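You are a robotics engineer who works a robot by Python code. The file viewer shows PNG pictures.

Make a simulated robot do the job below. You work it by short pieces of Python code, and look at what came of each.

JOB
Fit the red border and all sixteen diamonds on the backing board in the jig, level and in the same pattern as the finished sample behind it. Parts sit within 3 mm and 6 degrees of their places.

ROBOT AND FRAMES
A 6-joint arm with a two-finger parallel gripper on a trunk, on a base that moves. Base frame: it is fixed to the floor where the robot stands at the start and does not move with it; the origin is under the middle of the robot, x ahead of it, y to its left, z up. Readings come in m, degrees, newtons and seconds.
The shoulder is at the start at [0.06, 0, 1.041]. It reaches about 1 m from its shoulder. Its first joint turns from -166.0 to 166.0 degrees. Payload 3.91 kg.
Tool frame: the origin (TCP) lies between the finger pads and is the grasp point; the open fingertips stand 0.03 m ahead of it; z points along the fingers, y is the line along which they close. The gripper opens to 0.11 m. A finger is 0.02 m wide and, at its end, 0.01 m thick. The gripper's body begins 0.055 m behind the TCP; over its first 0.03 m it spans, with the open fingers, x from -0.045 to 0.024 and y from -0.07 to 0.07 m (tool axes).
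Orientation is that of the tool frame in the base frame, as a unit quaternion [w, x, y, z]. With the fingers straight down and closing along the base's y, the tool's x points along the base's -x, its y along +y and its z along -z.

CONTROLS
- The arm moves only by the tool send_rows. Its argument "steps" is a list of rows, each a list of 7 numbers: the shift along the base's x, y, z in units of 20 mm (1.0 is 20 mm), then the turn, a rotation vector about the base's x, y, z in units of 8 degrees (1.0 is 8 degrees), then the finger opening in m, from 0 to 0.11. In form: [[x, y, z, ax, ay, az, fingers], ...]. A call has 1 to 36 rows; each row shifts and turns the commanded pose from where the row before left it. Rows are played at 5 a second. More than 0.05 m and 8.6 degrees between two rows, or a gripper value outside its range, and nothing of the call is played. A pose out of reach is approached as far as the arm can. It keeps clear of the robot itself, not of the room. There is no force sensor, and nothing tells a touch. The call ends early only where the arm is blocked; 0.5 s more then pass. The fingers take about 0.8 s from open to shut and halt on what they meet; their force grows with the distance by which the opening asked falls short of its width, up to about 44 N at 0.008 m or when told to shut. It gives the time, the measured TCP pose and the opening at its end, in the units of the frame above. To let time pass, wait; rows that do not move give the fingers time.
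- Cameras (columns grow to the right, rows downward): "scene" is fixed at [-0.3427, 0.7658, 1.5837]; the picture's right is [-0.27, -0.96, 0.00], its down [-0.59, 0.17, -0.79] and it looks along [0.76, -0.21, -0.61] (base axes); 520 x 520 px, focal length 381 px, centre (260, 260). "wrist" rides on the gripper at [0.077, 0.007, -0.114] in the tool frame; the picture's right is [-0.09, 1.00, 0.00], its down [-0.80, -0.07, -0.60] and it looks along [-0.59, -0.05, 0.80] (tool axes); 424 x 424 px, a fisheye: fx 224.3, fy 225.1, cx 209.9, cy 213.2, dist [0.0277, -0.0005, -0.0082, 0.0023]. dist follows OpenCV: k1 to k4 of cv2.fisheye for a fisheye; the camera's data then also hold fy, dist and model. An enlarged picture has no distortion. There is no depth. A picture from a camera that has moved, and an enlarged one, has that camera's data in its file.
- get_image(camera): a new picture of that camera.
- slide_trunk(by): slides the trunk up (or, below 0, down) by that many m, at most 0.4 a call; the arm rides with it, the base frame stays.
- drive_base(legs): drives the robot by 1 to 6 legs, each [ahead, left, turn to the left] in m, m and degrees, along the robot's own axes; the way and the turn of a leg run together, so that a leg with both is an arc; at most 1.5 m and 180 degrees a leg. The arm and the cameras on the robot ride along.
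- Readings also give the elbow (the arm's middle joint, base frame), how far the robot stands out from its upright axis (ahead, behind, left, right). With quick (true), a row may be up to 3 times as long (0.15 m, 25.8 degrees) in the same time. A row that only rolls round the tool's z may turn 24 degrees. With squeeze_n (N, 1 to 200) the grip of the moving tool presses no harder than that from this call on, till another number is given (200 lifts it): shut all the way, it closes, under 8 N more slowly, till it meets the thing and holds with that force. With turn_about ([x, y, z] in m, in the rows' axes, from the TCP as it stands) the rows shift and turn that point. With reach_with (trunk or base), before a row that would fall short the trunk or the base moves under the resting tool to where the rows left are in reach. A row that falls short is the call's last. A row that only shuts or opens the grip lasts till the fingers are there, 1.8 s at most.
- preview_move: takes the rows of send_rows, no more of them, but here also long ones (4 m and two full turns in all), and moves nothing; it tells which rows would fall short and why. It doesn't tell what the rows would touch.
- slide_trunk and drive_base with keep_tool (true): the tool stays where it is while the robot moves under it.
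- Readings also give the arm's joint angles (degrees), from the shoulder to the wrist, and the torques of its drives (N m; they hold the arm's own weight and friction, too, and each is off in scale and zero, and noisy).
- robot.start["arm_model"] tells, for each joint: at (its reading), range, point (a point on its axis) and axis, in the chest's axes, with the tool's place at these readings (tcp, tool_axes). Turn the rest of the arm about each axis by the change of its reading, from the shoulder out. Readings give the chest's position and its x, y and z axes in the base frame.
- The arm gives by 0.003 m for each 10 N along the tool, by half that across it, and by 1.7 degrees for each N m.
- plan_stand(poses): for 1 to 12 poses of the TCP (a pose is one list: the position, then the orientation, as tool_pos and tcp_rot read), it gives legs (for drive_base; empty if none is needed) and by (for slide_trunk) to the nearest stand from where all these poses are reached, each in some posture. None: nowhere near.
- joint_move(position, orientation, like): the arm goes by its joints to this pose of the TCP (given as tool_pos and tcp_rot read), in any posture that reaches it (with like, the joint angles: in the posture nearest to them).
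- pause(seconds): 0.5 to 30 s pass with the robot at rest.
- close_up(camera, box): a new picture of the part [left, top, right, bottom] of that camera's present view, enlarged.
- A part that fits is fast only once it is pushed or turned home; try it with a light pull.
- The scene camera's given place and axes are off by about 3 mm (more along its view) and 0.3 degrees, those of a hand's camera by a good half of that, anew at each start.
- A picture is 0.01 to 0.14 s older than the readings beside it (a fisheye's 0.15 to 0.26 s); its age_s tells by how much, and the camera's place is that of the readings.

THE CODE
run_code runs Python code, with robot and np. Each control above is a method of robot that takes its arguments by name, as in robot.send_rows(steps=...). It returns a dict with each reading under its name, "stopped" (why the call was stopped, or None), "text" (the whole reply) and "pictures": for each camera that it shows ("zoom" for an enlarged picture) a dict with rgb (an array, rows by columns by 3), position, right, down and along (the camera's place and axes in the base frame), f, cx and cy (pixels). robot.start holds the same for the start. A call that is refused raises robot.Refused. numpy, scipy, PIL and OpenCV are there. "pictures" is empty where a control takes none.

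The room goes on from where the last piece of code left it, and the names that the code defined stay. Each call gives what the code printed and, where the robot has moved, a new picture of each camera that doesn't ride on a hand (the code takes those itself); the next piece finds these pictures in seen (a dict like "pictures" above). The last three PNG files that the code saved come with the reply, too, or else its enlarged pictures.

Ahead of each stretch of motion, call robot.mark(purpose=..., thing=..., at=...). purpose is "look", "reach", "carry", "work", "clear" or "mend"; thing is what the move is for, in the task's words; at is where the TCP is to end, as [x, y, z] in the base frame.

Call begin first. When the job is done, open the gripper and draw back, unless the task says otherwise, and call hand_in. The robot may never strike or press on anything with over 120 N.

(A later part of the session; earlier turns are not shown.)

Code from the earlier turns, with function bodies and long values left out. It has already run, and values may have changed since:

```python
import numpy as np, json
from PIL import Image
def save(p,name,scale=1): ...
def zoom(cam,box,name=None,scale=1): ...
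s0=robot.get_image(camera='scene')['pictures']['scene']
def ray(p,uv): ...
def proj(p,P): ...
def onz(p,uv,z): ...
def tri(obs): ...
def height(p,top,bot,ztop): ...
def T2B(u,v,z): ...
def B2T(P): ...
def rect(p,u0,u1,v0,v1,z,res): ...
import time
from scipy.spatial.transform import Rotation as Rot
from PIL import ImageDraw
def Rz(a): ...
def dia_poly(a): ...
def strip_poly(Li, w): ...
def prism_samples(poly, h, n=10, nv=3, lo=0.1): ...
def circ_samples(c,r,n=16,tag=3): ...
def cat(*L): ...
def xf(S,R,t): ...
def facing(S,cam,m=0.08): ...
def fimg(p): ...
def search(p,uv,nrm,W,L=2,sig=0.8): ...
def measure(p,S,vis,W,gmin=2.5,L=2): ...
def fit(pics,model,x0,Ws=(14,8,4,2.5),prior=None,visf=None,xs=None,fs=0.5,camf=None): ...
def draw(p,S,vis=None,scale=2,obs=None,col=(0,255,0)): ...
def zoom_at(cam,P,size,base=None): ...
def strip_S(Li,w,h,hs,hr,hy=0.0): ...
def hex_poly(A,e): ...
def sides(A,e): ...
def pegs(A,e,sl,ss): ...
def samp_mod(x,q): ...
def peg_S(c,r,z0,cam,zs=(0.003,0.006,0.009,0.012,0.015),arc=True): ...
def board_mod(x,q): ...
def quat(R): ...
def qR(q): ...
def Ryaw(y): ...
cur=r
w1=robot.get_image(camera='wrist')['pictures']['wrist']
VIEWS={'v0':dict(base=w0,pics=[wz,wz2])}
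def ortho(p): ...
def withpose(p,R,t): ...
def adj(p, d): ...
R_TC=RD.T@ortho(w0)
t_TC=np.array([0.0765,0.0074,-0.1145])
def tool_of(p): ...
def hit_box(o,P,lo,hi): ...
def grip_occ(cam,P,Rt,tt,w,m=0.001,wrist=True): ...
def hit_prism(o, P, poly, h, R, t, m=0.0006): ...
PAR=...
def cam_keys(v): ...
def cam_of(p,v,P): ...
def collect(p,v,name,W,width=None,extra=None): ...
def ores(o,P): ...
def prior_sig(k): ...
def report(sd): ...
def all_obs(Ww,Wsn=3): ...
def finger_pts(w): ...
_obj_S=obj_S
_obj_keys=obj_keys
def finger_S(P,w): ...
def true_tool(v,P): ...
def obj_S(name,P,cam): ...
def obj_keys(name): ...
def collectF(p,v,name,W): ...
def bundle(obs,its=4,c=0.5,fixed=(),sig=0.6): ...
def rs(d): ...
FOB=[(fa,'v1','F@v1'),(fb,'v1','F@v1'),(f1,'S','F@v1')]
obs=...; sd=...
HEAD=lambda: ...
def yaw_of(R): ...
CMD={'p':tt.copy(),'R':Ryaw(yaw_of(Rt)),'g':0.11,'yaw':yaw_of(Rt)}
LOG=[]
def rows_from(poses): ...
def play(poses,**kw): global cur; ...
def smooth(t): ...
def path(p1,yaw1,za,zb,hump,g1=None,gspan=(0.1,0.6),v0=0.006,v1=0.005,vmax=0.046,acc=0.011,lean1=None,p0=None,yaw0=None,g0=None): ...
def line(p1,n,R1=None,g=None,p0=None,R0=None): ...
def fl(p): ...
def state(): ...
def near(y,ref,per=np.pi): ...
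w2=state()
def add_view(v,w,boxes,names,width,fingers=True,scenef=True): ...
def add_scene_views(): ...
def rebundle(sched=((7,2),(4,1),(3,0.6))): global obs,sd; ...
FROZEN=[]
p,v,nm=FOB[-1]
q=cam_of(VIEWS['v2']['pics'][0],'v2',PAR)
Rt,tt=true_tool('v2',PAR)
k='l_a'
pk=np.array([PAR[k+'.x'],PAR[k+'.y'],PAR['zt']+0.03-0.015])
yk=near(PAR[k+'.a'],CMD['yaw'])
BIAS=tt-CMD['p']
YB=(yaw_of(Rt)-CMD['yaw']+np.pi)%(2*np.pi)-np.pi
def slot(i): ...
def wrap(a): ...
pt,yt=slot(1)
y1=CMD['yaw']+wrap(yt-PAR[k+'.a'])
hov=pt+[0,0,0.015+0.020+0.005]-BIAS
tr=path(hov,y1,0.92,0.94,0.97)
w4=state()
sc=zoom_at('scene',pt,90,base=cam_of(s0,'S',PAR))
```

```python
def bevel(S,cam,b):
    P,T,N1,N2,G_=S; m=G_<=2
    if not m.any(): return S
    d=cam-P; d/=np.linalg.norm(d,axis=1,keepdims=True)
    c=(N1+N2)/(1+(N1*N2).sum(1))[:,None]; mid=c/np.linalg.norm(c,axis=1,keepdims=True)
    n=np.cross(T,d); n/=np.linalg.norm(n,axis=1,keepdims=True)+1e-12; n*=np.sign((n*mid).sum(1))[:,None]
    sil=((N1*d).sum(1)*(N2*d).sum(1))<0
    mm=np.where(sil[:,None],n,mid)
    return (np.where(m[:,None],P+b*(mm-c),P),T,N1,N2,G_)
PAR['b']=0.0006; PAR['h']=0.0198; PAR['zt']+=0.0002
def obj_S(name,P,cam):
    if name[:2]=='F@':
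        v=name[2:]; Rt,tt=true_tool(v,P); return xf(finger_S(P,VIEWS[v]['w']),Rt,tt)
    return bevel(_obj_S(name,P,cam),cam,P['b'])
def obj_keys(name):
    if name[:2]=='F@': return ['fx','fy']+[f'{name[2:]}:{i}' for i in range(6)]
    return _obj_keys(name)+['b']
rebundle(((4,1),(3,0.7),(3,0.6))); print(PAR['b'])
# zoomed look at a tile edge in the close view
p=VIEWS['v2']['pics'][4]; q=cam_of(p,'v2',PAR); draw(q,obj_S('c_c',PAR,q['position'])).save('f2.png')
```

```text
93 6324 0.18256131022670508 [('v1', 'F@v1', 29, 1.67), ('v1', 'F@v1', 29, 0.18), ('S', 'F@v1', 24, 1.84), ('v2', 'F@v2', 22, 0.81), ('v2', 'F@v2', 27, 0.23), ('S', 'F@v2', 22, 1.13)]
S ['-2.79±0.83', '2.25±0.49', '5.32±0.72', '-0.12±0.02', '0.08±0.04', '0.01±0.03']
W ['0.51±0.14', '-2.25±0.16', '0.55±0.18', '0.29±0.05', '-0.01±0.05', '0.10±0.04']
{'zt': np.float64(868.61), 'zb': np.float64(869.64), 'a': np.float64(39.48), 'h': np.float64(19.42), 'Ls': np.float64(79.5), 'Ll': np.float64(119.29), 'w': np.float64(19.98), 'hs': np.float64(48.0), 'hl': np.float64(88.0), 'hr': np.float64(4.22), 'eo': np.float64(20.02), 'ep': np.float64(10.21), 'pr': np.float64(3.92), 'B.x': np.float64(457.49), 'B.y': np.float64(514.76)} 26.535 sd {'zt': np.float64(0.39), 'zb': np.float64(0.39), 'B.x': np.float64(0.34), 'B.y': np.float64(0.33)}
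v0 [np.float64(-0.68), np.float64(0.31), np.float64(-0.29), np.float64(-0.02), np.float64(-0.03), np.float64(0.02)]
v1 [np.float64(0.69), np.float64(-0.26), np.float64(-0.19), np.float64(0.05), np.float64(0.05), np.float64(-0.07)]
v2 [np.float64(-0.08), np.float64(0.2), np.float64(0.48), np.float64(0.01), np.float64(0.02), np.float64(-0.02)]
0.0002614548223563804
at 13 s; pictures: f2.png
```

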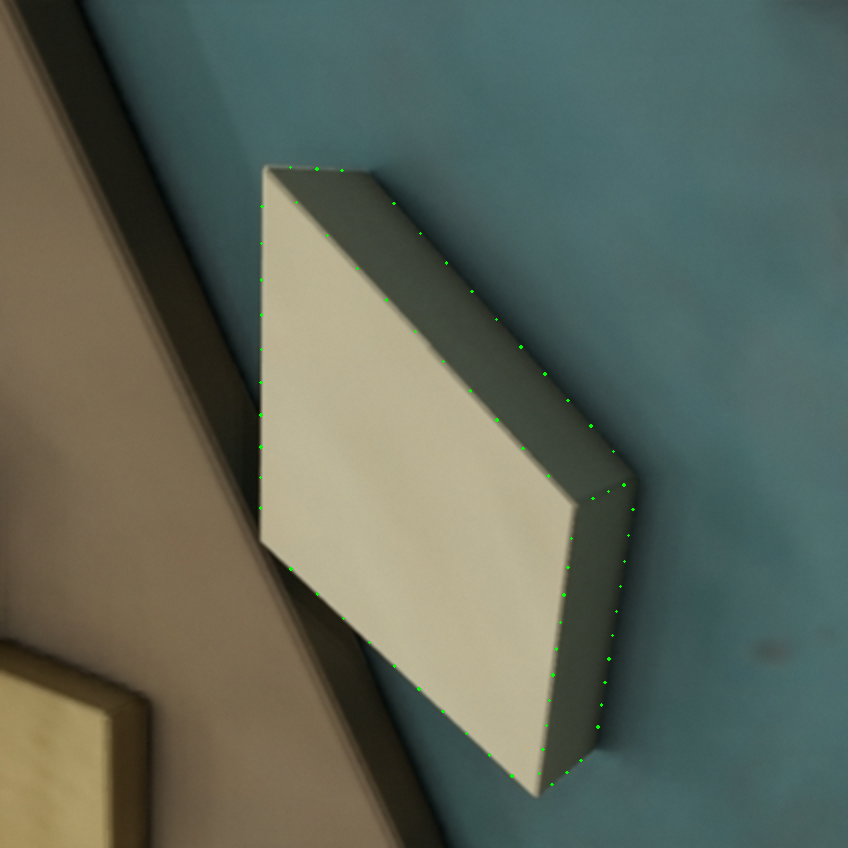

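```python
HH=0.0197   # part height used in the models
def kind_poly(kind): return dia_poly(PAR['a']) if kind=='d' else strip_poly(PAR['L'+kind],PAR['w'])
def kind_S(kind):
    if kind=='d': return prism_samples(dia_poly(PAR['a']),HH,n=14,nv=3,lo=0.07)
    return cat(prism_samples(kind_poly(kind),HH,n=[7,30,7,30],lo=0.08),circ_samples([PAR['h'+kind]/2,0,0],PAR['hr'],20),circ_samples([-PAR['h'+kind]/2,0,0],PAR['hr'],20))
KS={k:kind_S(k) for k in 'dsl'}; KP={k:kind_poly(k) for k in 'dsl'}
BOARD=np.array([PAR['B.x'],PAR['B.y'],PAR['B.a']]); ZTOP=[PAR['zb']+0.0199]
PLACED={}   # name -> dict(kind, x=[x,y,yaw] in base frame, slot)
def board_S(bx,cam):
    P=dict(PAR); P['B.x'],P['B.y'],P['B.a']=bx; S=_obj_S('B',P,cam); return bevel(S,cam,PAR['b'])
def inside(poly,R,t,P,m=0.0):
    Q=((P-t)@R)[:,:2]; e=np.roll(poly,-1,0)-poly; n=np.c_[e[:,1],-e[:,0]]; n/=np.linalg.norm(n,axis=1,keepdims=True)
    return (Q@n.T-(n*poly).sum(1)).max(1)<m
def locate(w,held=None,width=None,focus=None,free=(),scene=True,pics=None,Ws=(10,5,3,2.5),show=True,freez=(),sig=(0.0006,0.015),quiet=False):
    """held=(kind,R_in_tool,t_in_tool). Fits hand camera pose, held pose, board pose, poses of the placed parts in free."""
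    width=cur['grip_width'] if width is None else width
    Wd=np.array([PAR[f'W{i}'] for i in range(6)]); Rt0,tt0=tool_of(w); qs=cam_of(s0,'S',PAR)
    if pics is None:
        boxes=[[155,135,265,245],[150,50,270,170],[60,135,170,245],[250,130,360,240],[60,30,185,155],[235,30,360,155]]
        pics=[('W',zoom('wrist',b)) for b in boxes]
        if scene:
            pics+=[('S',zoom_at('scene',focus,64,base=qs))]+[('S',zoom('scene',b)) for b in([222,244,292,314],[250,238,320,308])]
    free=list(free); nf=len(free)
    x=np.zeros(15+4*nf)
    sg=np.r_[[0.0012]*3,[0.003]*3,[0.002,0.001,0.002],[0.02,0.03,0.02],0.0003,0.0003,0.002,np.concatenate([[sig[0],sig[0],sig[1],0.003 if n_ in freez else 1e-5] for n_ in free]) if nf else []]
    def tool(x):
        b={k:w[k] for k in('position','right','down','along')}|{'_f':0}; return tool_of(adj(b,x[:6]))
    def heldpose(x):
        Rt,tt=tool(x); return Rt@Rot.from_rotvec(x[9:12]).as_matrix()@held[1], tt+Rt@(held[2]+x[6:9])
    def ppose(n_,x):
        d=x[15+4*free.index(n_):][:4] if n_ in free else np.zeros(4); X=PLACED[n_]['x']+d[:3]
        return Rz(X[2]),np.array([X[0],X[1],ZTOP[0]+PLACED[n_].get('dz',0)+d[3]])
    def cam(c,p,x): return adj(p,Wd+x[:6]) if c=='W' else cam_of(p,'S',PAR)
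    def samples(n_,x,cp):
        if n_=='B': return board_S(BOARD+x[12:15],cp)
        if n_=='H': return bevel(xf(KS[held[0]],*heldpose(x)),cp,PAR['b'])
        return bevel(xf(KS[PLACED[n_]['kind']],*ppose(n_,x)),cp,PAR['b'])
    names=['B']+(['H'] if held else [])+list(PLACED)
    for W in Ws:
        ob=[]; Rt,tt=tool(x)
        solids={n_:(KP[PLACED[n_]['kind']],)+ppose(n_,x) for n_ in PLACED}
        if held: solids['H']=(KP[held[0]],)+heldpose(x)
        for c,p in pics:
            q=cam(c,p,x); cp=q['position']; N=p['rgb'].shape[0]
            for n_ in names:
                S=samples(n_,x,cp); vis,sil=facing(S,cp,0.1); P=S[0]
                d=cp-P; d/=np.linalg.norm(d,axis=1,keepdims=True)
                # drop edges beside a face seen edge-on, where two edges nearly coincide
                vis&=~((S[4]<=2)&(np.minimum(np.abs((S[2]*d).sum(1)),np.abs((S[3]*d).sum(1)))<0.07)&~((S[4]==0)&sil))
                vis&=((P-cp)@q['along'])>0.02; uv=proj(q,P); vis&=(uv>4).all(1)&(uv<N-4).all(1)
                if n_ in PLACED: vis&=S[4]!=3
                if not vis.any(): continue
                vis&=~grip_occ(cp,P,Rt,tt,width,0.0012,c=='W')
                if c=='S':
                    o=Rt.T@(cp-tt); vis&=~hit_box(o,(P-tt)@Rt,np.array([0.04,-0.02,-0.15]),np.array([0.105,0.035,-0.09]))
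                for m_,(poly,R,t) in solids.items():
                    if m_==n_ or not vis.any(): continue
                    i=np.nonzero(vis)[0]; vis[i[hit_prism(cp,P[i],poly,HH,R,t,0.0011 if (n_=='H' or m_=='H') else 0.0016)]]=False
                if vis.sum()<3: continue
                idx,uv,nr=measure(q,S,vis,W if c=='W' else max(2.5,W*0.5))
                if len(idx)<3: continue
                tg=S[4][idx]; wt=np.where(tg==1,0.15,np.where(tg==2,0.3,np.where(tg==6,0.3,np.where(tg==3,0.5,1.0))))*(1.0 if c=='S' else 0.5)
                ks=(list(range(6)) if (c=='W' or n_=='H') else [])+(list(range(6,12)) if n_=='H' else [12,13,14] if n_=='B' else [15+4*free.index(n_)+j for j in range(4)] if n_ in free else [])
                ob.append(dict(c=c,p=p,n=n_,idx=idx,uv=uv,nr=nr,wt=wt,ks=ks))
        def rs(o,x):
            q=cam(o['c'],o['p'],x); return ((proj(q,samples(o['n'],x,q['position'])[0][o['idx']])-o['uv'])*o['nr']).sum(1)
        for o in ob:
            o['r0']=rs(o,x); J=np.zeros((len(o['idx']),len(x)))
            for j in o['ks']:
                x2=x.copy(); x2[j]+=1e-5; J[:,j]=(rs(o,x2)-o['r0'])/1e-5
            o['J']=J
        J=np.vstack([o['J'] for o in ob]); r0=np.concatenate([o['r0'] for o in ob]); wt=np.concatenate([o['wt'] for o in ob]); dx=np.zeros(len(x))
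        for it in range(25):
            r=r0+J@dx; cc=max(0.6,W/4*(1 if it>4 else 2)); ww=wt/(1+(r/cc)**2)/0.6**2/3
            H=J.T@(J*ww[:,None])+np.diag(1/sg**2); dx-=np.linalg.solve(H,J.T@(ww*r)+(x+dx)/sg**2)
        x=x+dx
    C=np.linalg.inv(H); out=dict(x=x,sd=np.sqrt(np.diag(C)),tool=tool(x),board=BOARD+x[12:15],pics=pics,ob=ob)
    for o in ob: o['r']=o['r0']+o['J']@dx
    out['parts']={n_:ppose(n_,x) for n_ in free}; out['psd']={n_:out['sd'][15+4*i:19+4*i] for i,n_ in enumerate(free)}
    if held:
        out['held']=heldpose(x); Rt,tt=out['tool']; out['inhand']=(held[0],Rt.T@out['held'][0],Rt.T@(out['held'][1]-tt))
    if not quiet:
        st={}
        for o in ob: st.setdefault(o['c']+':'+(o['n'] if o['n'] in('B','H') else 'P'),[]).append(o['r'])
        print(' fit',{k:(len(np.concatenate(v)),float(np.median(np.abs(np.concatenate(v))).round(2))) for k,v in st.items()},'board shift',(x[12:14]*1000).round(2),np.degrees(x[14]).round(2))
        print(' tool-cmd mm',((out['tool'][1]-CMD['p'])*1000).round(2),'deg',np.degrees(Rot.from_matrix(out['tool'][0]@CMD['R'].T).as_rotvec()).round(2),'view noise',(x[:3]*1000).round(2))
        if held: print(' in hand mm',(out['inhand'][2]*1000).round(2),'moved deg',np.degrees(x[9:12]).round(2),'tilt deg',np.degrees(out['held'][0][:2,2]).round(2))
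    if show:
        ims=[]
        for c,p in ([pics[0],pics[1]]+[cp_ for cp_ in pics if cp_[0]=='S'][:1]):
            q=cam(c,p,x); sc=700/p['rgb'].shape[0]; im=Image.fromarray(np.asarray(p['rgb']).astype(np.uint8)).resize((700,700),Image.BICUBIC); d=ImageDraw.Draw(im)
            for o in ob:
                if o['p'] is p:
                    for (u,v),r_ in zip(proj(q,samples(o['n'],x,q['position'])[0][o['idx']])*sc,o['r']): d.ellipse([u-1,v-1,u+1,v+1],fill=(0,255,0) if abs(r_)<1 else (255,0,255))
            ims.append(np.asarray(im))
        Image.fromarray(np.hstack(ims)).save('loc.png')
    return out
def inhand_guess(kind,pobj,yobj,Rt,tt): return (kind,Rt.T@Rz(yobj),Rt.T@(pobj-tt))
Rg=Ryaw(yk); held=inhand_guess('l',np.array([PAR['l_a.x'],PAR['l_a.y'],PAR['zt']]),PAR['l_a.a'],Rg,pk)
t0=time.time(); L=locate(w4,held,focus=pt+[0,0,0.005]); print(time.time()-t0)
def slot(i,B=None):
    B=BOARD if B is None else B
    c,n,l=sides(0.04,PAR['ep'])[i]
    return Rz(B[2])@np.r_[c,0]+[B[0],B[1],ZTOP[0]], B[2]+np.arctan2(n[1],n[0])-np.pi/2
def err(L,pt,yt,per=2*np.pi):
    R,t=L['held']; y=np.arctan2(R[1,0],R[0,0]); bot=t-R[:,2]*HH
    print(' top-target mm',((t-pt)*1000).round(2),'bottom xy',((bot-pt)[:2]*1000).round(2),'yaw',np.degrees(y-near(yt,y,per)).round(2))
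err(L,*slot(1,L['board']))
L2=locate(w4,held,pics=[p for p in L['pics'] if p[0]=='W'],show=False); err(L2,*slot(1,L2['board']))
```

```text
fit {'W:H': (42, 0.15), 'W:B': (123, 0.22), 'S:B': (463, 0.21), 'S:H': (206, 0.17)} board shift [-0.01  0.04] -0.01
 tool-cmd mm [-0.85 -0.56  0.88] deg [ 0.02 -0.12 -0.02] view noise [ 0.83  1.22 -0.11]
 in hand mm [ 1.34  0.19 14.91] moved deg [-1.25  0.    0.05] tilt deg [-1.24 -0.58]
6.970700263977051
 top-target mm [-0.34  1.4  25.69] bottom xy [0.08 1.6 ] yaw 0.08
 fit {'W:H': (70, 0.19), 'W:B': (123, 0.22)} board shift [-0.07  0.04] -0.0
 tool-cmd mm [-0.91 -0.58  0.87] deg [ 0.03 -0.11 -0.02] view noise [ 0.77  1.24 -0.11]
 in hand mm [ 0.15  0.06 16.13] moved deg [-0.07 -0.16  0.02] tilt deg [-0.25  0.08]
 top-target mm [ 0.07  0.25 24.47] bottom xy [0.15 0.23] yaw 0.1
at 13 s; pictures: none, as the robot has not moved
```

View /workdir/runs/start0/loc.png

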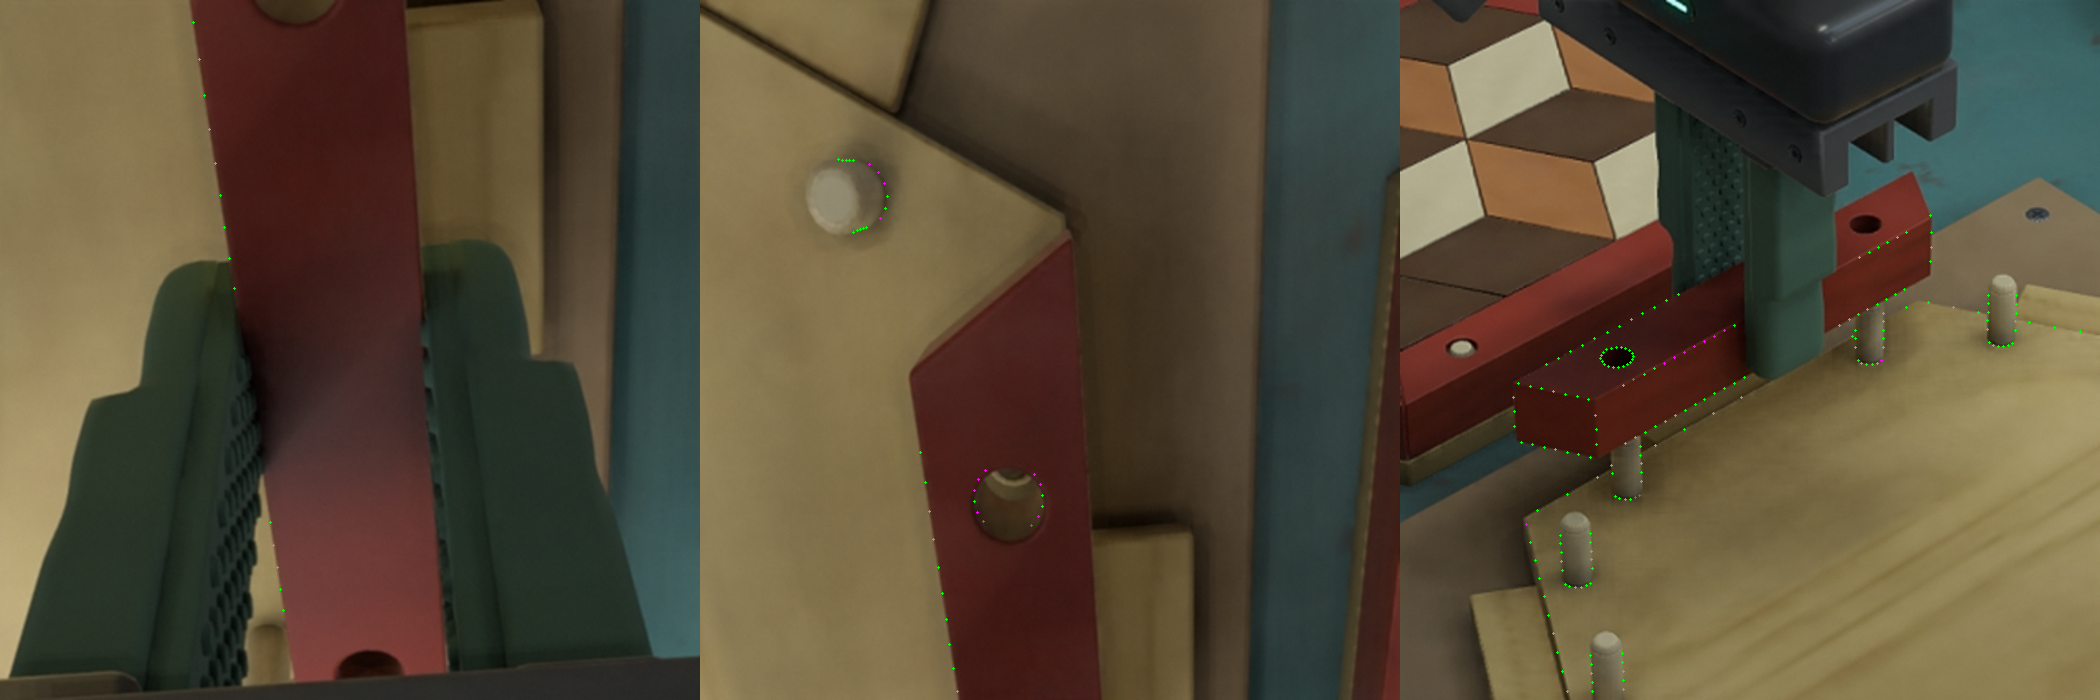

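```python
import inspect
def locate(w,held=None,width=None,focus=None,free=(),scene=True,pics=None,Ws=((12,0),(6,0),(3,0),(3,4),(2.5,2.5)),show=True,freez=(),sig=(0.0006,0.015),quiet=False,boxes=None,hsig=1.0):
    width=cur['grip_width'] if width is None else width
    Wd=np.array([PAR[f'W{i}'] for i in range(6)]); Rt0,tt0=tool_of(w); qs=cam_of(s0,'S',PAR)
    if pics is None:
        boxes=boxes or [[155,135,265,245],[150,50,270,170],[60,135,170,245],[250,130,360,240],[60,30,185,155],[235,30,360,155]]
        pics=[('W',zoom('wrist',b)) for b in boxes]
        if scene:
            pics+=[('S',zoom_at('scene',focus,64,base=qs))]+[('S',zoom('scene',b)) for b in([222,244,292,314],[250,238,320,308])]
    free=list(free); nf=len(free)
    x=np.zeros(15+4*nf)
    sg=np.r_[[0.0012]*3,[0.003]*3,np.array([0.0015,0.0005,0.0012,0.008,0.015,0.008])*hsig,0.0003,0.0003,0.002,np.concatenate([[sig[0],sig[0],sig[1],0.003 if n_ in freez else 1e-5] for n_ in free]) if nf else []]
    wb={k:w[k] for k in('position','right','down','along')}|{'_f':0}
    def tool(x): return tool_of(adj(wb,x[:6]))
    def heldpose(x):
        Rt,tt=tool(x); return Rt@Rot.from_rotvec(x[9:12]).as_matrix()@held[1], tt+Rt@(held[2]+x[6:9])
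    def ppose(n_,x):
        d=x[15+4*free.index(n_):][:4] if n_ in free else np.zeros(4); X=PLACED[n_]['x']+d[:3]
        return Rz(X[2]),np.array([X[0],X[1],ZTOP[0]+PLACED[n_].get('dz',0)+d[3]])
    def cam(c,p,x): return adj(p,Wd+x[:6]) if c=='W' else cam_of(p,'S',PAR)
    def samples(n_,x,cp):
        if n_=='B': return board_S(BOARD+x[12:15],cp)
        if n_=='H': return bevel(xf(KS[held[0]],*heldpose(x)),cp,PAR['b'])
        return bevel(xf(KS[PLACED[n_]['kind']],*ppose(n_,x)),cp,PAR['b'])
    names=['B']+(['H'] if held else [])+list(PLACED)
    for Ww,Wsn in Ws:
        ob=[]; Rt,tt=tool(x)
        solids={n_:(KP[PLACED[n_]['kind']],)+ppose(n_,x) for n_ in PLACED}
        if held: solids['H']=(KP[held[0]],)+heldpose(x)
        for c,p in pics:
            W=Ww if c=='W' else Wsn
            if W==0: continue
            q=cam(c,p,x); cp=q['position']; N=p['rgb'].shape[0]
            for n_ in names:
                S=samples(n_,x,cp); vis,sil=facing(S,cp,0.0); P=S[0]
                d=cp-P; ds=np.linalg.norm(d,axis=1); d/=ds[:,None]
                sep=np.minimum(np.abs((S[2]*d).sum(1)),np.abs((S[3]*d).sum(1)))*(0.008 if n_=='B' else 0.02)*p['f']/ds
                if n_=='B': vis&=~((S[4]<=2)&~sil&(sep<3)&(sep>1))
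                else: vis&=~((S[4]<=2)&~sil&(sep<4))
                vis&=((P-cp)@q['along'])>0.02; uv=proj(q,P); vis&=(uv>4).all(1)&(uv<N-4).all(1)
                if n_ in PLACED: vis&=S[4]!=3
                if not vis.any(): continue
                vis&=~grip_occ(cp,P,Rt,tt,width,0.0012,c=='W')
                if c=='S':
                    o=Rt.T@(cp-tt); vis&=~hit_box(o,(P-tt)@Rt,np.array([0.04,-0.02,-0.15]),np.array([0.105,0.035,-0.09]))
                for m_,(poly,R,t) in solids.items():
                    if m_==n_ or not vis.any(): continue
                    i=np.nonzero(vis)[0]; vis[i[hit_prism(cp,P[i],poly,HH,R,t,0.0011 if (n_=='H' or m_=='H') else 0.0016)]]=False
                if vis.sum()<3: continue
                idx,uv,nr=measure(q,S,vis,W)
                if len(idx)<3: continue
                tg=S[4][idx]; wt=np.where(tg==1,0.5 if n_=='H' else 0.15,np.where(tg==2,0.3,np.where(tg==6,0.3,np.where(tg==3,0.5,1.0))))*(0.6 if c=='S' else 0.6)
                ks=(list(range(6)) if (c=='W' or n_=='H') else [])+(list(range(6,12)) if n_=='H' else [12,13,14] if n_=='B' else [15+4*free.index(n_)+j for j in range(4)] if n_ in free else [])
                ob.append(dict(c=c,p=p,n=n_,idx=idx,uv=uv,nr=nr,wt=wt,ks=ks,cc=np.full(len(idx),max(0.7,W/4))))
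        def rs(o,x):
            q=cam(o['c'],o['p'],x); return ((proj(q,samples(o['n'],x,q['position'])[0][o['idx']])-o['uv'])*o['nr']).sum(1)
        for o in ob:
            o['r0']=rs(o,x); J=np.zeros((len(o['idx']),len(x)))
            for j in o['ks']:
                x2=x.copy(); x2[j]+=1e-5; J[:,j]=(rs(o,x2)-o['r0'])/1e-5
            o['J']=J
        J=np.vstack([o['J'] for o in ob]); r0,wt,c0=(np.concatenate([o[k] for o in ob]) for k in('r0','wt','cc')); dx=np.zeros(len(x))
        for it in range(30):
            r=r0+J@dx; cc=c0*(1 if it>4 else 2); ww=wt/(1+(r/cc)**2)/cc**2/3
            H=J.T@(J*ww[:,None])+np.diag(1/sg**2); dx-=np.linalg.solve(H,J.T@(ww*r)+(x+dx)/sg**2)
        x=x+dx
    C=np.linalg.inv(H); out=dict(x=x,sd=np.sqrt(np.diag(C)),tool=tool(x),board=BOARD+x[12:15],pics=pics,ob=ob,w=w)
    for o in ob: o['r']=o['r0']+o['J']@dx
    out['parts']={n_:ppose(n_,x) for n_ in free}; out['psd']={n_:out['sd'][15+4*i:19+4*i] for i,n_ in enumerate(free)}
    out['wcam']=cam('W',w,x)
    if held:
        out['held']=heldpose(x); Rt,tt=out['tool']; out['inhand']=(held[0],Rt.T@out['held'][0],Rt.T@(out['held'][1]-tt))
    if not quiet:
        st={}
        for o in ob: st.setdefault(o['c']+':'+(o['n'] if o['n'] in('B','H') else 'P'),[]).append(o['r'])
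        print(' fit',{k:(len(np.concatenate(v)),float(np.median(np.abs(np.concatenate(v))).round(2))) for k,v in st.items()},'board shift',(x[12:14]*1000).round(2),np.degrees(x[14]).round(2))
        print(' tool-cmd mm',((out['tool'][1]-CMD['p'])*1000).round(2),'deg',np.degrees(Rot.from_matrix(out['tool'][0]@CMD['R'].T).as_rotvec()).round(2),'view noise',(x[:3]*1000).round(2))
        if held: print(' in hand mm',(out['inhand'][2]*1000).round(2),'moved deg',np.degrees(x[9:12]).round(2),'tilt deg',np.degrees(out['held'][0][:2,2]).round(2))
    if show:
        ims=[]
        for c,p in ([pics[0],pics[1]]+[cp_ for cp_ in pics if cp_[0]=='S'][:1]):
            q=cam(c,p,x); sc=560/p['rgb'].shape[0]; im=Image.fromarray(np.asarray(p['rgb']).astype(np.uint8)).resize((560,560),Image.BICUBIC); d=ImageDraw.Draw(im)
            for o in ob:
                if o['p'] is p:
                    for (u,v),r_ in zip(proj(q,samples(o['n'],x,q['position'])[0][o['idx']])*sc,o['r']): d.rectangle([u-1,v-1,u,v],fill=(0,255,0) if abs(r_)<1 else (255,0,255))
            ims.append(np.asarray(im))
        Image.fromarray(np.hstack(ims)).save('loc.png')
    return out
L2=locate(w4,held,pics=[p for p in L['pics'] if p[0]=='W'],show=False); err(L2,*slot(1,L2['board']))
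L=locate(w4,held,pics=L['pics']); err(L,*slot(1,L['board']))
```

```text
fit {'W:H': (95, 0.27), 'W:B': (139, 0.22)} board shift [-0.07  0.03] 0.0
 tool-cmd mm [-0.78 -0.48  1.02] deg [ 0.04 -0.11 -0.02] view noise [ 0.92  1.3  -0.25]
 in hand mm [ 0.38  0.11 15.68] moved deg [-0.02 -0.08 -0.02] tilt deg [-0.16  0.02]
 top-target mm [ 0.15  0.58 25.06] bottom xy [0.21 0.57] yaw 0.13
 fit {'W:H': (95, 0.31), 'W:B': (142, 0.32), 'S:B': (439, 0.2), 'S:H': (206, 0.41)} board shift [-0.03  0.08] -0.01
 tool-cmd mm [-0.64 -0.2   0.83] deg [-0.06 -0.06  0.01] view noise [ 1.3   0.85 -0.22]
 in hand mm [ 0.61  0.18 15.11] moved deg [-0.39  0.13  0.07] tilt deg [-0.35 -0.23]
 top-target mm [ 0.2   1.04 25.44] bottom xy [0.32 1.12] yaw 0.09
at 13 s; pictures: loc.png
```

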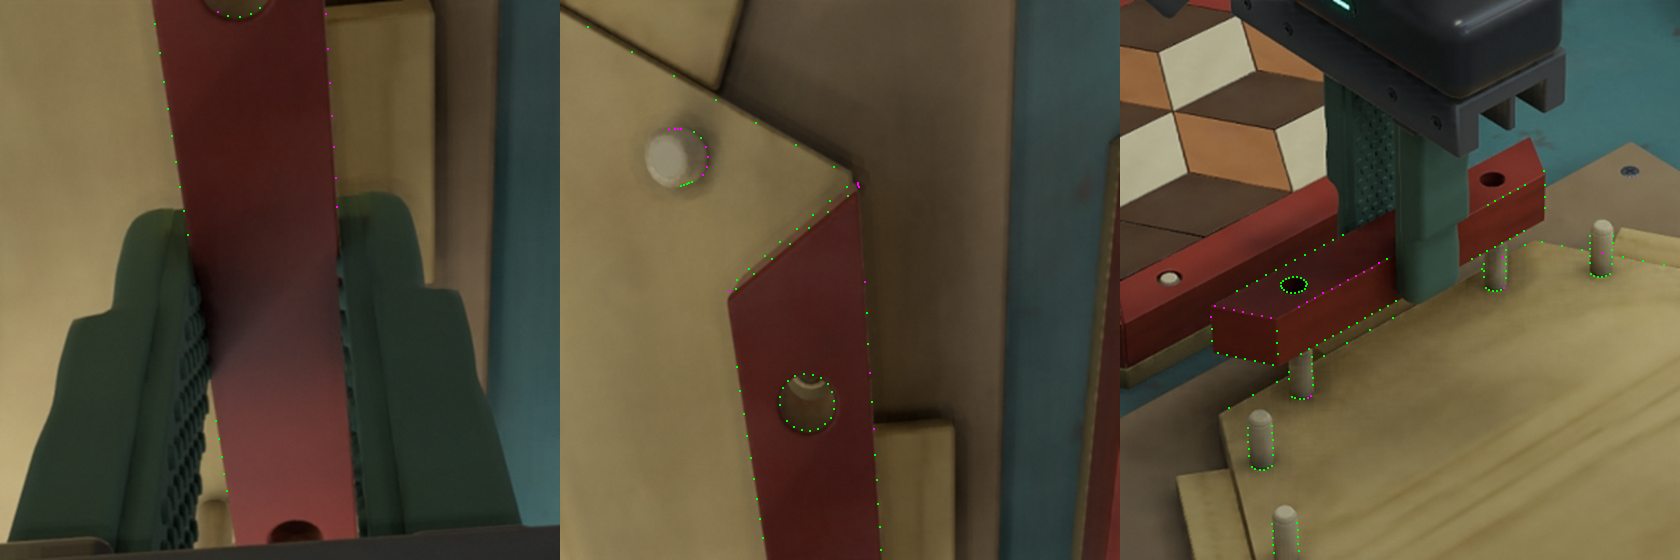

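```python
tgt=CMD['p']+[-0.0002,-0.00075,-0.003]; R1=Rz(np.radians(-0.1))@CMD['R']
tr=line(tgt,1,R1)+line(tgt-[0,0,0.008],3,R1,p0=tgt,R0=R1)
play(tr); w5=state()
held=(held[0],held[1],np.array([0.0006,0.0001,0.0152]))
L=locate(w5,held,focus=pt+[0,0,0.0]); err(L,*slot(1,L['board']))
L2=locate(w5,held,pics=[p for p in L['pics'] if p[0]=='W'],show=False); err(L2,*slot(1,L2['board']))
print(cur['joint torques'],LOG[-2][2]['joint torques'])
```

```text
cmd [0.5293 0.5502 0.9183] cam-cmd mm [-2.65  0.96 -1.01] deg [ 0.08 -0.1   0.11] | read-cmd [-2.3 -0.4 -0.3] grip 0.0189 t 14.4
 fit {'W:H': (95, 0.35), 'W:B': (122, 0.32), 'S:B': (388, 0.22), 'S:H': (206, 0.38)} board shift [-0.05  0.33] 0.09
 tool-cmd mm [-1.02  0.47  1.4 ] deg [ 0.04 -0.07  0.1 ] view noise [ 1.45  2.22 -1.32]
 in hand mm [ 0.32  0.04 16.19] moved deg [-0.2  -0.01  0.01] tilt deg [-0.25 -0.12]
 top-target mm [-0.3   0.3  13.93] bottom xy [-0.22  0.34] yaw 0.03
 fit {'W:H': (96, 0.43), 'W:B': (122, 0.29)} board shift [-0.11  0.04] 0.05
 tool-cmd mm [-0.97  0.22  1.6 ] deg [ 0.03 -0.09  0.06] view noise [ 1.42  2.52 -1.32]
 in hand mm [ 0.43  0.15 15.46] moved deg [0.   0.12 0.  ] tilt deg [-0.03 -0.14]
 top-target mm [-0.17  0.51 14.87] bottom xy [-0.15  0.56] yaw 0.05
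[-1.18, -18.85, -1.09, -4.75, -0.53, 0.13, 0.0] [-1.32, -18.4, -1.1, -5.26, -0.72, 0.28, 0.06]
at 14 s; pictures: scene, loc.png
```

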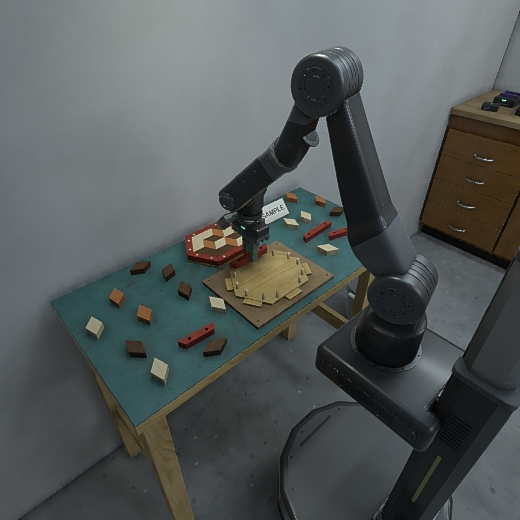

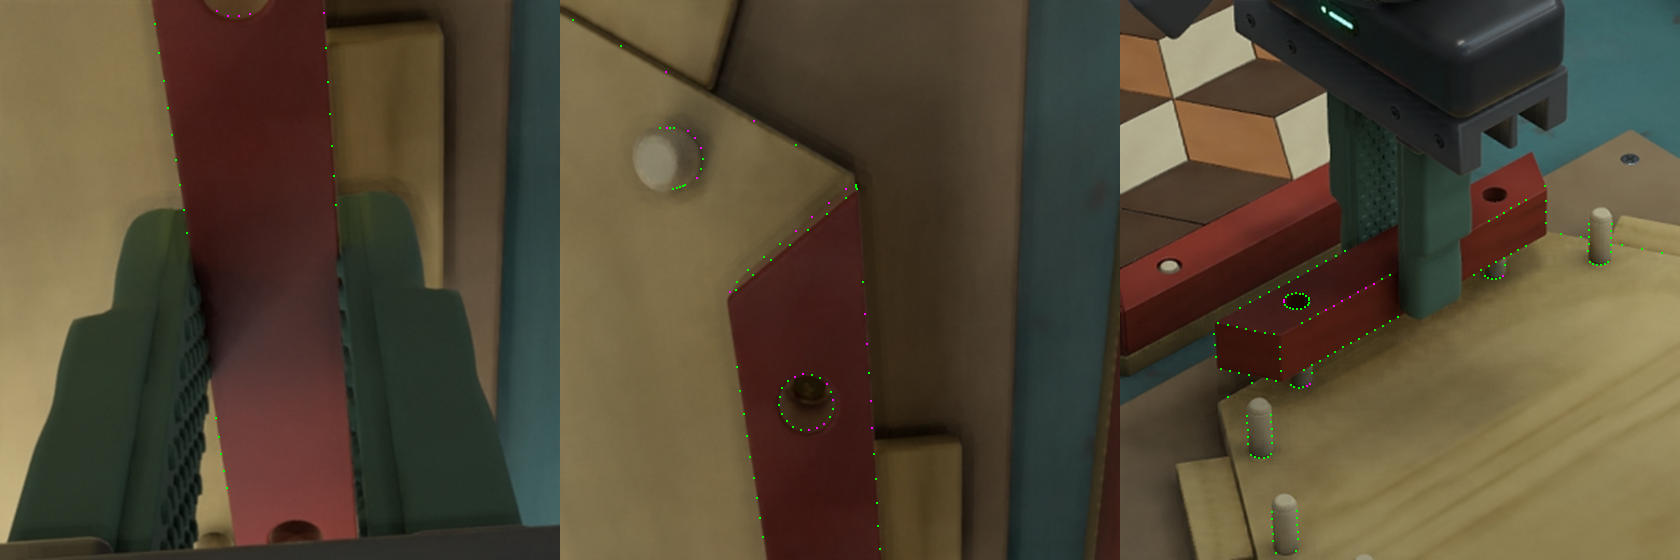

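```python
def cmd_view(w,bias,yb=0.0):
    """the picture's data, with the camera put where the commanded pose (plus known bias) has it"""
    Rt=Rz(yb)@CMD['R']; tt=CMD['p']+bias; Rc=Rt@R_TC
    return dict(position=tt+Rt@t_TC,right=Rc[:,0],down=Rc[:,1],along=Rc[:,2])
_zoom=zoom
def look(held,focus,bias=None,boxes=None,scene=True,**kw):
    bias=BIAS if bias is None else bias
    w=robot.get_image(camera='wrist')['pictures']['wrist']; ov=cmd_view(w,bias); w=dict(w)|ov
    boxes=boxes or [[155,135,265,245],[150,50,270,170],[60,135,170,245],[250,130,360,240],[60,30,185,155],[235,30,360,155]]
    pics=[('W',dict(zoom('wrist',b))|ov) for b in boxes]
    if scene: pics+=[('S',zoom_at('scene',focus,64,base=cam_of(s0,'S',PAR)))]+[('S',zoom('scene',b)) for b in([222,244,292,314],[250,238,320,308])]
    return locate(w,held,pics=pics,**kw)
BIAS=np.array([-0.0008,-0.0001,0.0008])
robot.mark(purpose='work',thing='long red border strip',at=fl(pt+[0,0,0.015]))
play(line(CMD['p']-[0,0,0.0168],4))
print(cur['joint torques'],cur['grip_width'])
L=look(held,pt,bias=BIAS+[0,0,0.0025]); err(L,*slot(1,L['board']))
sc=zoom_at('scene',pt-[0,0,0.01],64,base=cam_of(s0,'S',PAR)); save(sc,'sc.png',2)
```

```text
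[-2.34, -15.52, -1.06, -2.4, 0.01, 0.1, 0.07] 0.0189
 fit {'W:H': (90, 0.5), 'W:B': (88, 0.51), 'S:B': (347, 0.21), 'S:H': (186, 0.27)} board shift [-0.02  0.51] 0.12
 tool-cmd mm [-0.84  0.57  3.71] deg [ 0.09  0.04 -0.01] view noise [ 0.23 -0.02 -0.69]
 in hand mm [ 0.36  0.19 15.46] moved deg [-0.36 -0.17 -0.01] tilt deg [-0.35 -0.1 ]
 top-target mm [-0.06  0.29  0.18] bottom xy [0.06 0.33] yaw -0.08
at 15 s; pictures: scene, loc.png, sc.png
```

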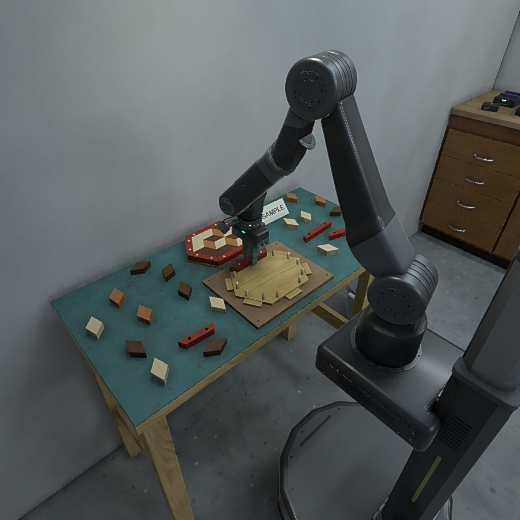

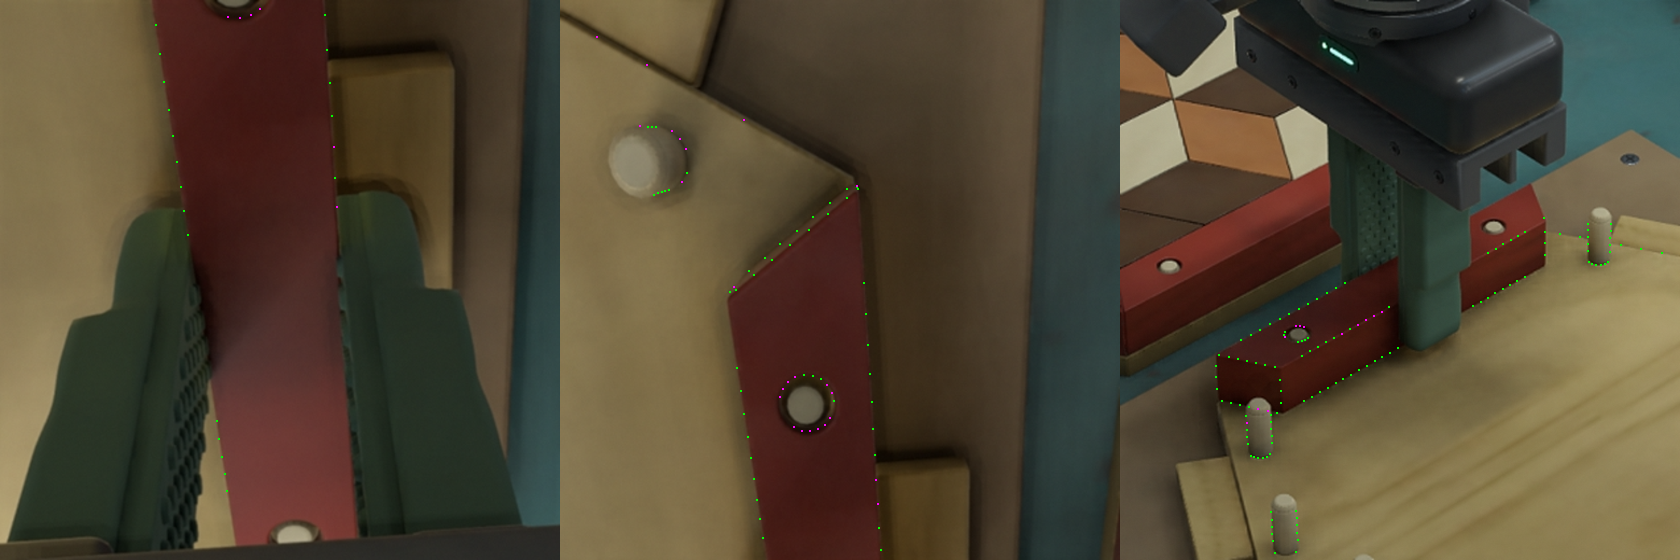

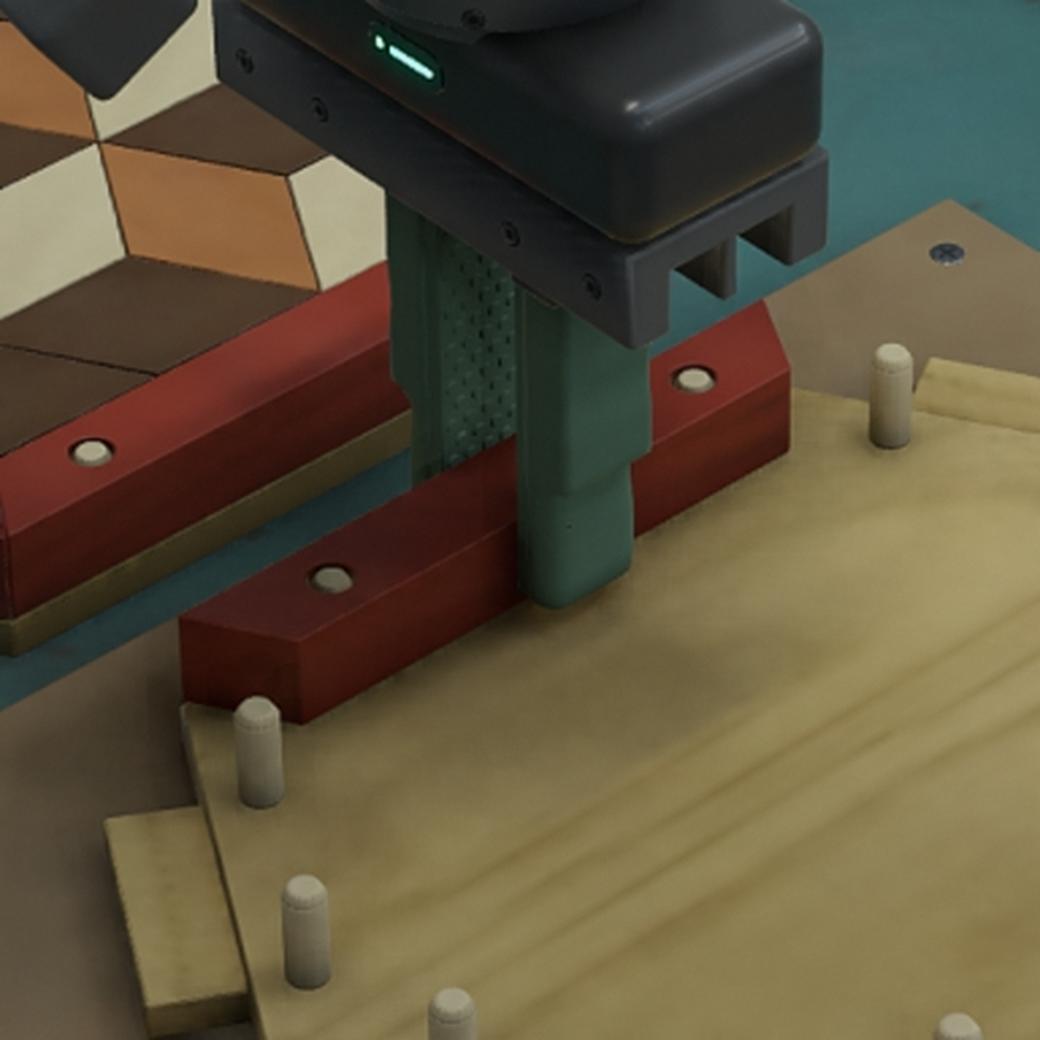

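```python
BOARD=L['board'].copy(); held=L['inhand']; held=(held[0],held[1],held[2])
zpress=CMD['p'][2]
play(line(CMD['p']+[0,0,0.005],2))
print(cur['joint torques'],cur['grip_width'])
L=look(held,pt,bias=BIAS+[0,0.0005,0.0]); err(L,*slot(1,L['board']))
sc2=zoom_at('scene',pt-[0,0,0.01],64,base=cam_of(s0,'S',PAR)); save(sc2,'sc.png',2)
```

```text
[-1.18, -19.12, -1.03, -4.65, -0.57, 0.32, -0.01] 0.0189
 fit {'W:H': (93, 0.39), 'W:B': (91, 0.41), 'S:B': (347, 0.19), 'S:H': (197, 0.18)} board shift [-0.04  0.  ] 0.01
 tool-cmd mm [-0.78  0.61 -0.39] deg [ 0.13 -0.1   0.01] view noise [-0.2  -0.67  0.85]
 in hand mm [ 0.08  0.25 14.99] moved deg [-0.11  0.1  -0.03] tilt deg [-0.55 -0.28]
 top-target mm [0.26 0.11 1.54] bottom xy [0.45 0.2 ] yaw -0.04
at 16 s; pictures: scene, loc.png, sc.png
```

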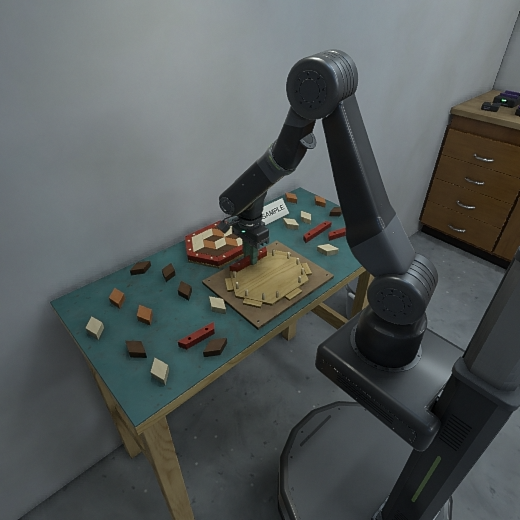

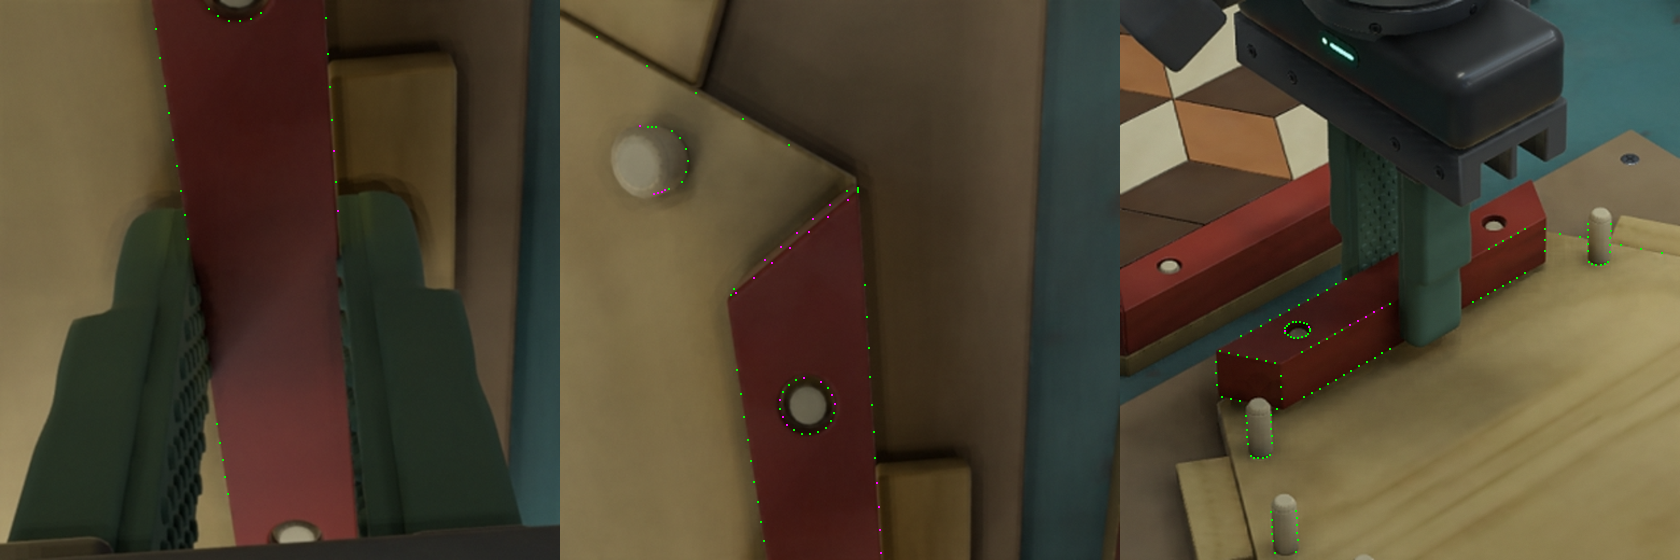

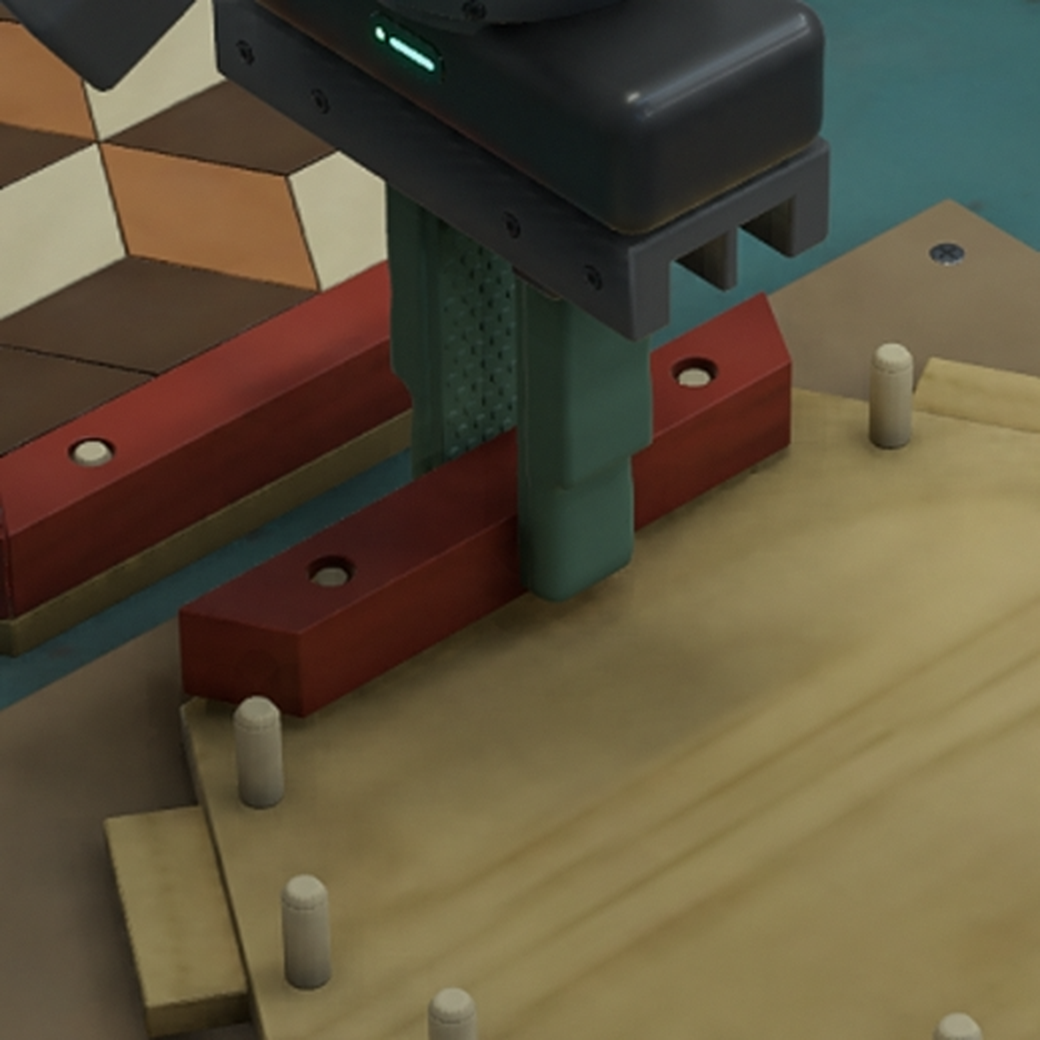

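```python
robot.mark(purpose='work',thing='long red border strip',at=fl(pt+[0,0,0.015]))
play(line(CMD['p']+[0,-0.0002,-0.006],2))
def release(g,back=0.0):
    play([(CMD['p']+[0,0,back],CMD['R'],g)]) if back==0 else play([(CMD['p']+[0,0,back],CMD['R'],CMD['g']),(CMD['p']+[0,0,back],CMD['R'],g)])
def place_rec(name,kind,p,y,**kw): PLACED[name]=dict(kind=kind,x=np.array([p[0],p[1],y]),**kw)
BIAS=np.array([-0.0008,0.0,0.0006])
def strip_plan(k,side,yref):
    pk=np.array([PAR[k+'.x'],PAR[k+'.y'],PAR['zt']+0.015]); yk=near(PAR[k+'.a'],yref)
    pt,yt=slot(side); y1=yk+wrap(yt-PAR[k+'.a']); return pk,yk,pt,y1
robot.mark(purpose='clear',thing='long red border strip',at=fl(pt+[0,0,0.05]))
release(0.036,0.003); place_rec('l_a','l',*slot(1))
k='s_a'; pk,yk,pt,y1=strip_plan(k,2,CMD['yaw']); print(np.degrees([CMD['yaw'],yk,y1]))
tr=path(pk-BIAS,yk,0.928,0.91,0.97,g1=0.036); print(len(tr),robot.preview_move(steps=rows_from(tr))['text'])
robot.mark(purpose='reach',thing='short red border strip',at=fl(pk))
play(tr); w=state(); save(w,'w.png',2)
sc=zoom_at('scene',T2B(-0.12,0.14,0.87),170,base=cam_of(s0,'S',PAR)); save(sc,'sc.png',2)
```

```text
[-63.41847887 -67.23049534  -3.34466475]
13 every row is in reach
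cmd [0.2975 0.7423 0.883 ] cam-cmd mm [-1.04  2.46  0.1 ] deg [-0.14  0.18  0.17] | read-cmd [-1.5  0.3  1.1] grip 0.0361 t 20.7
at 21 s; pictures: scene, w.png, sc.png
```

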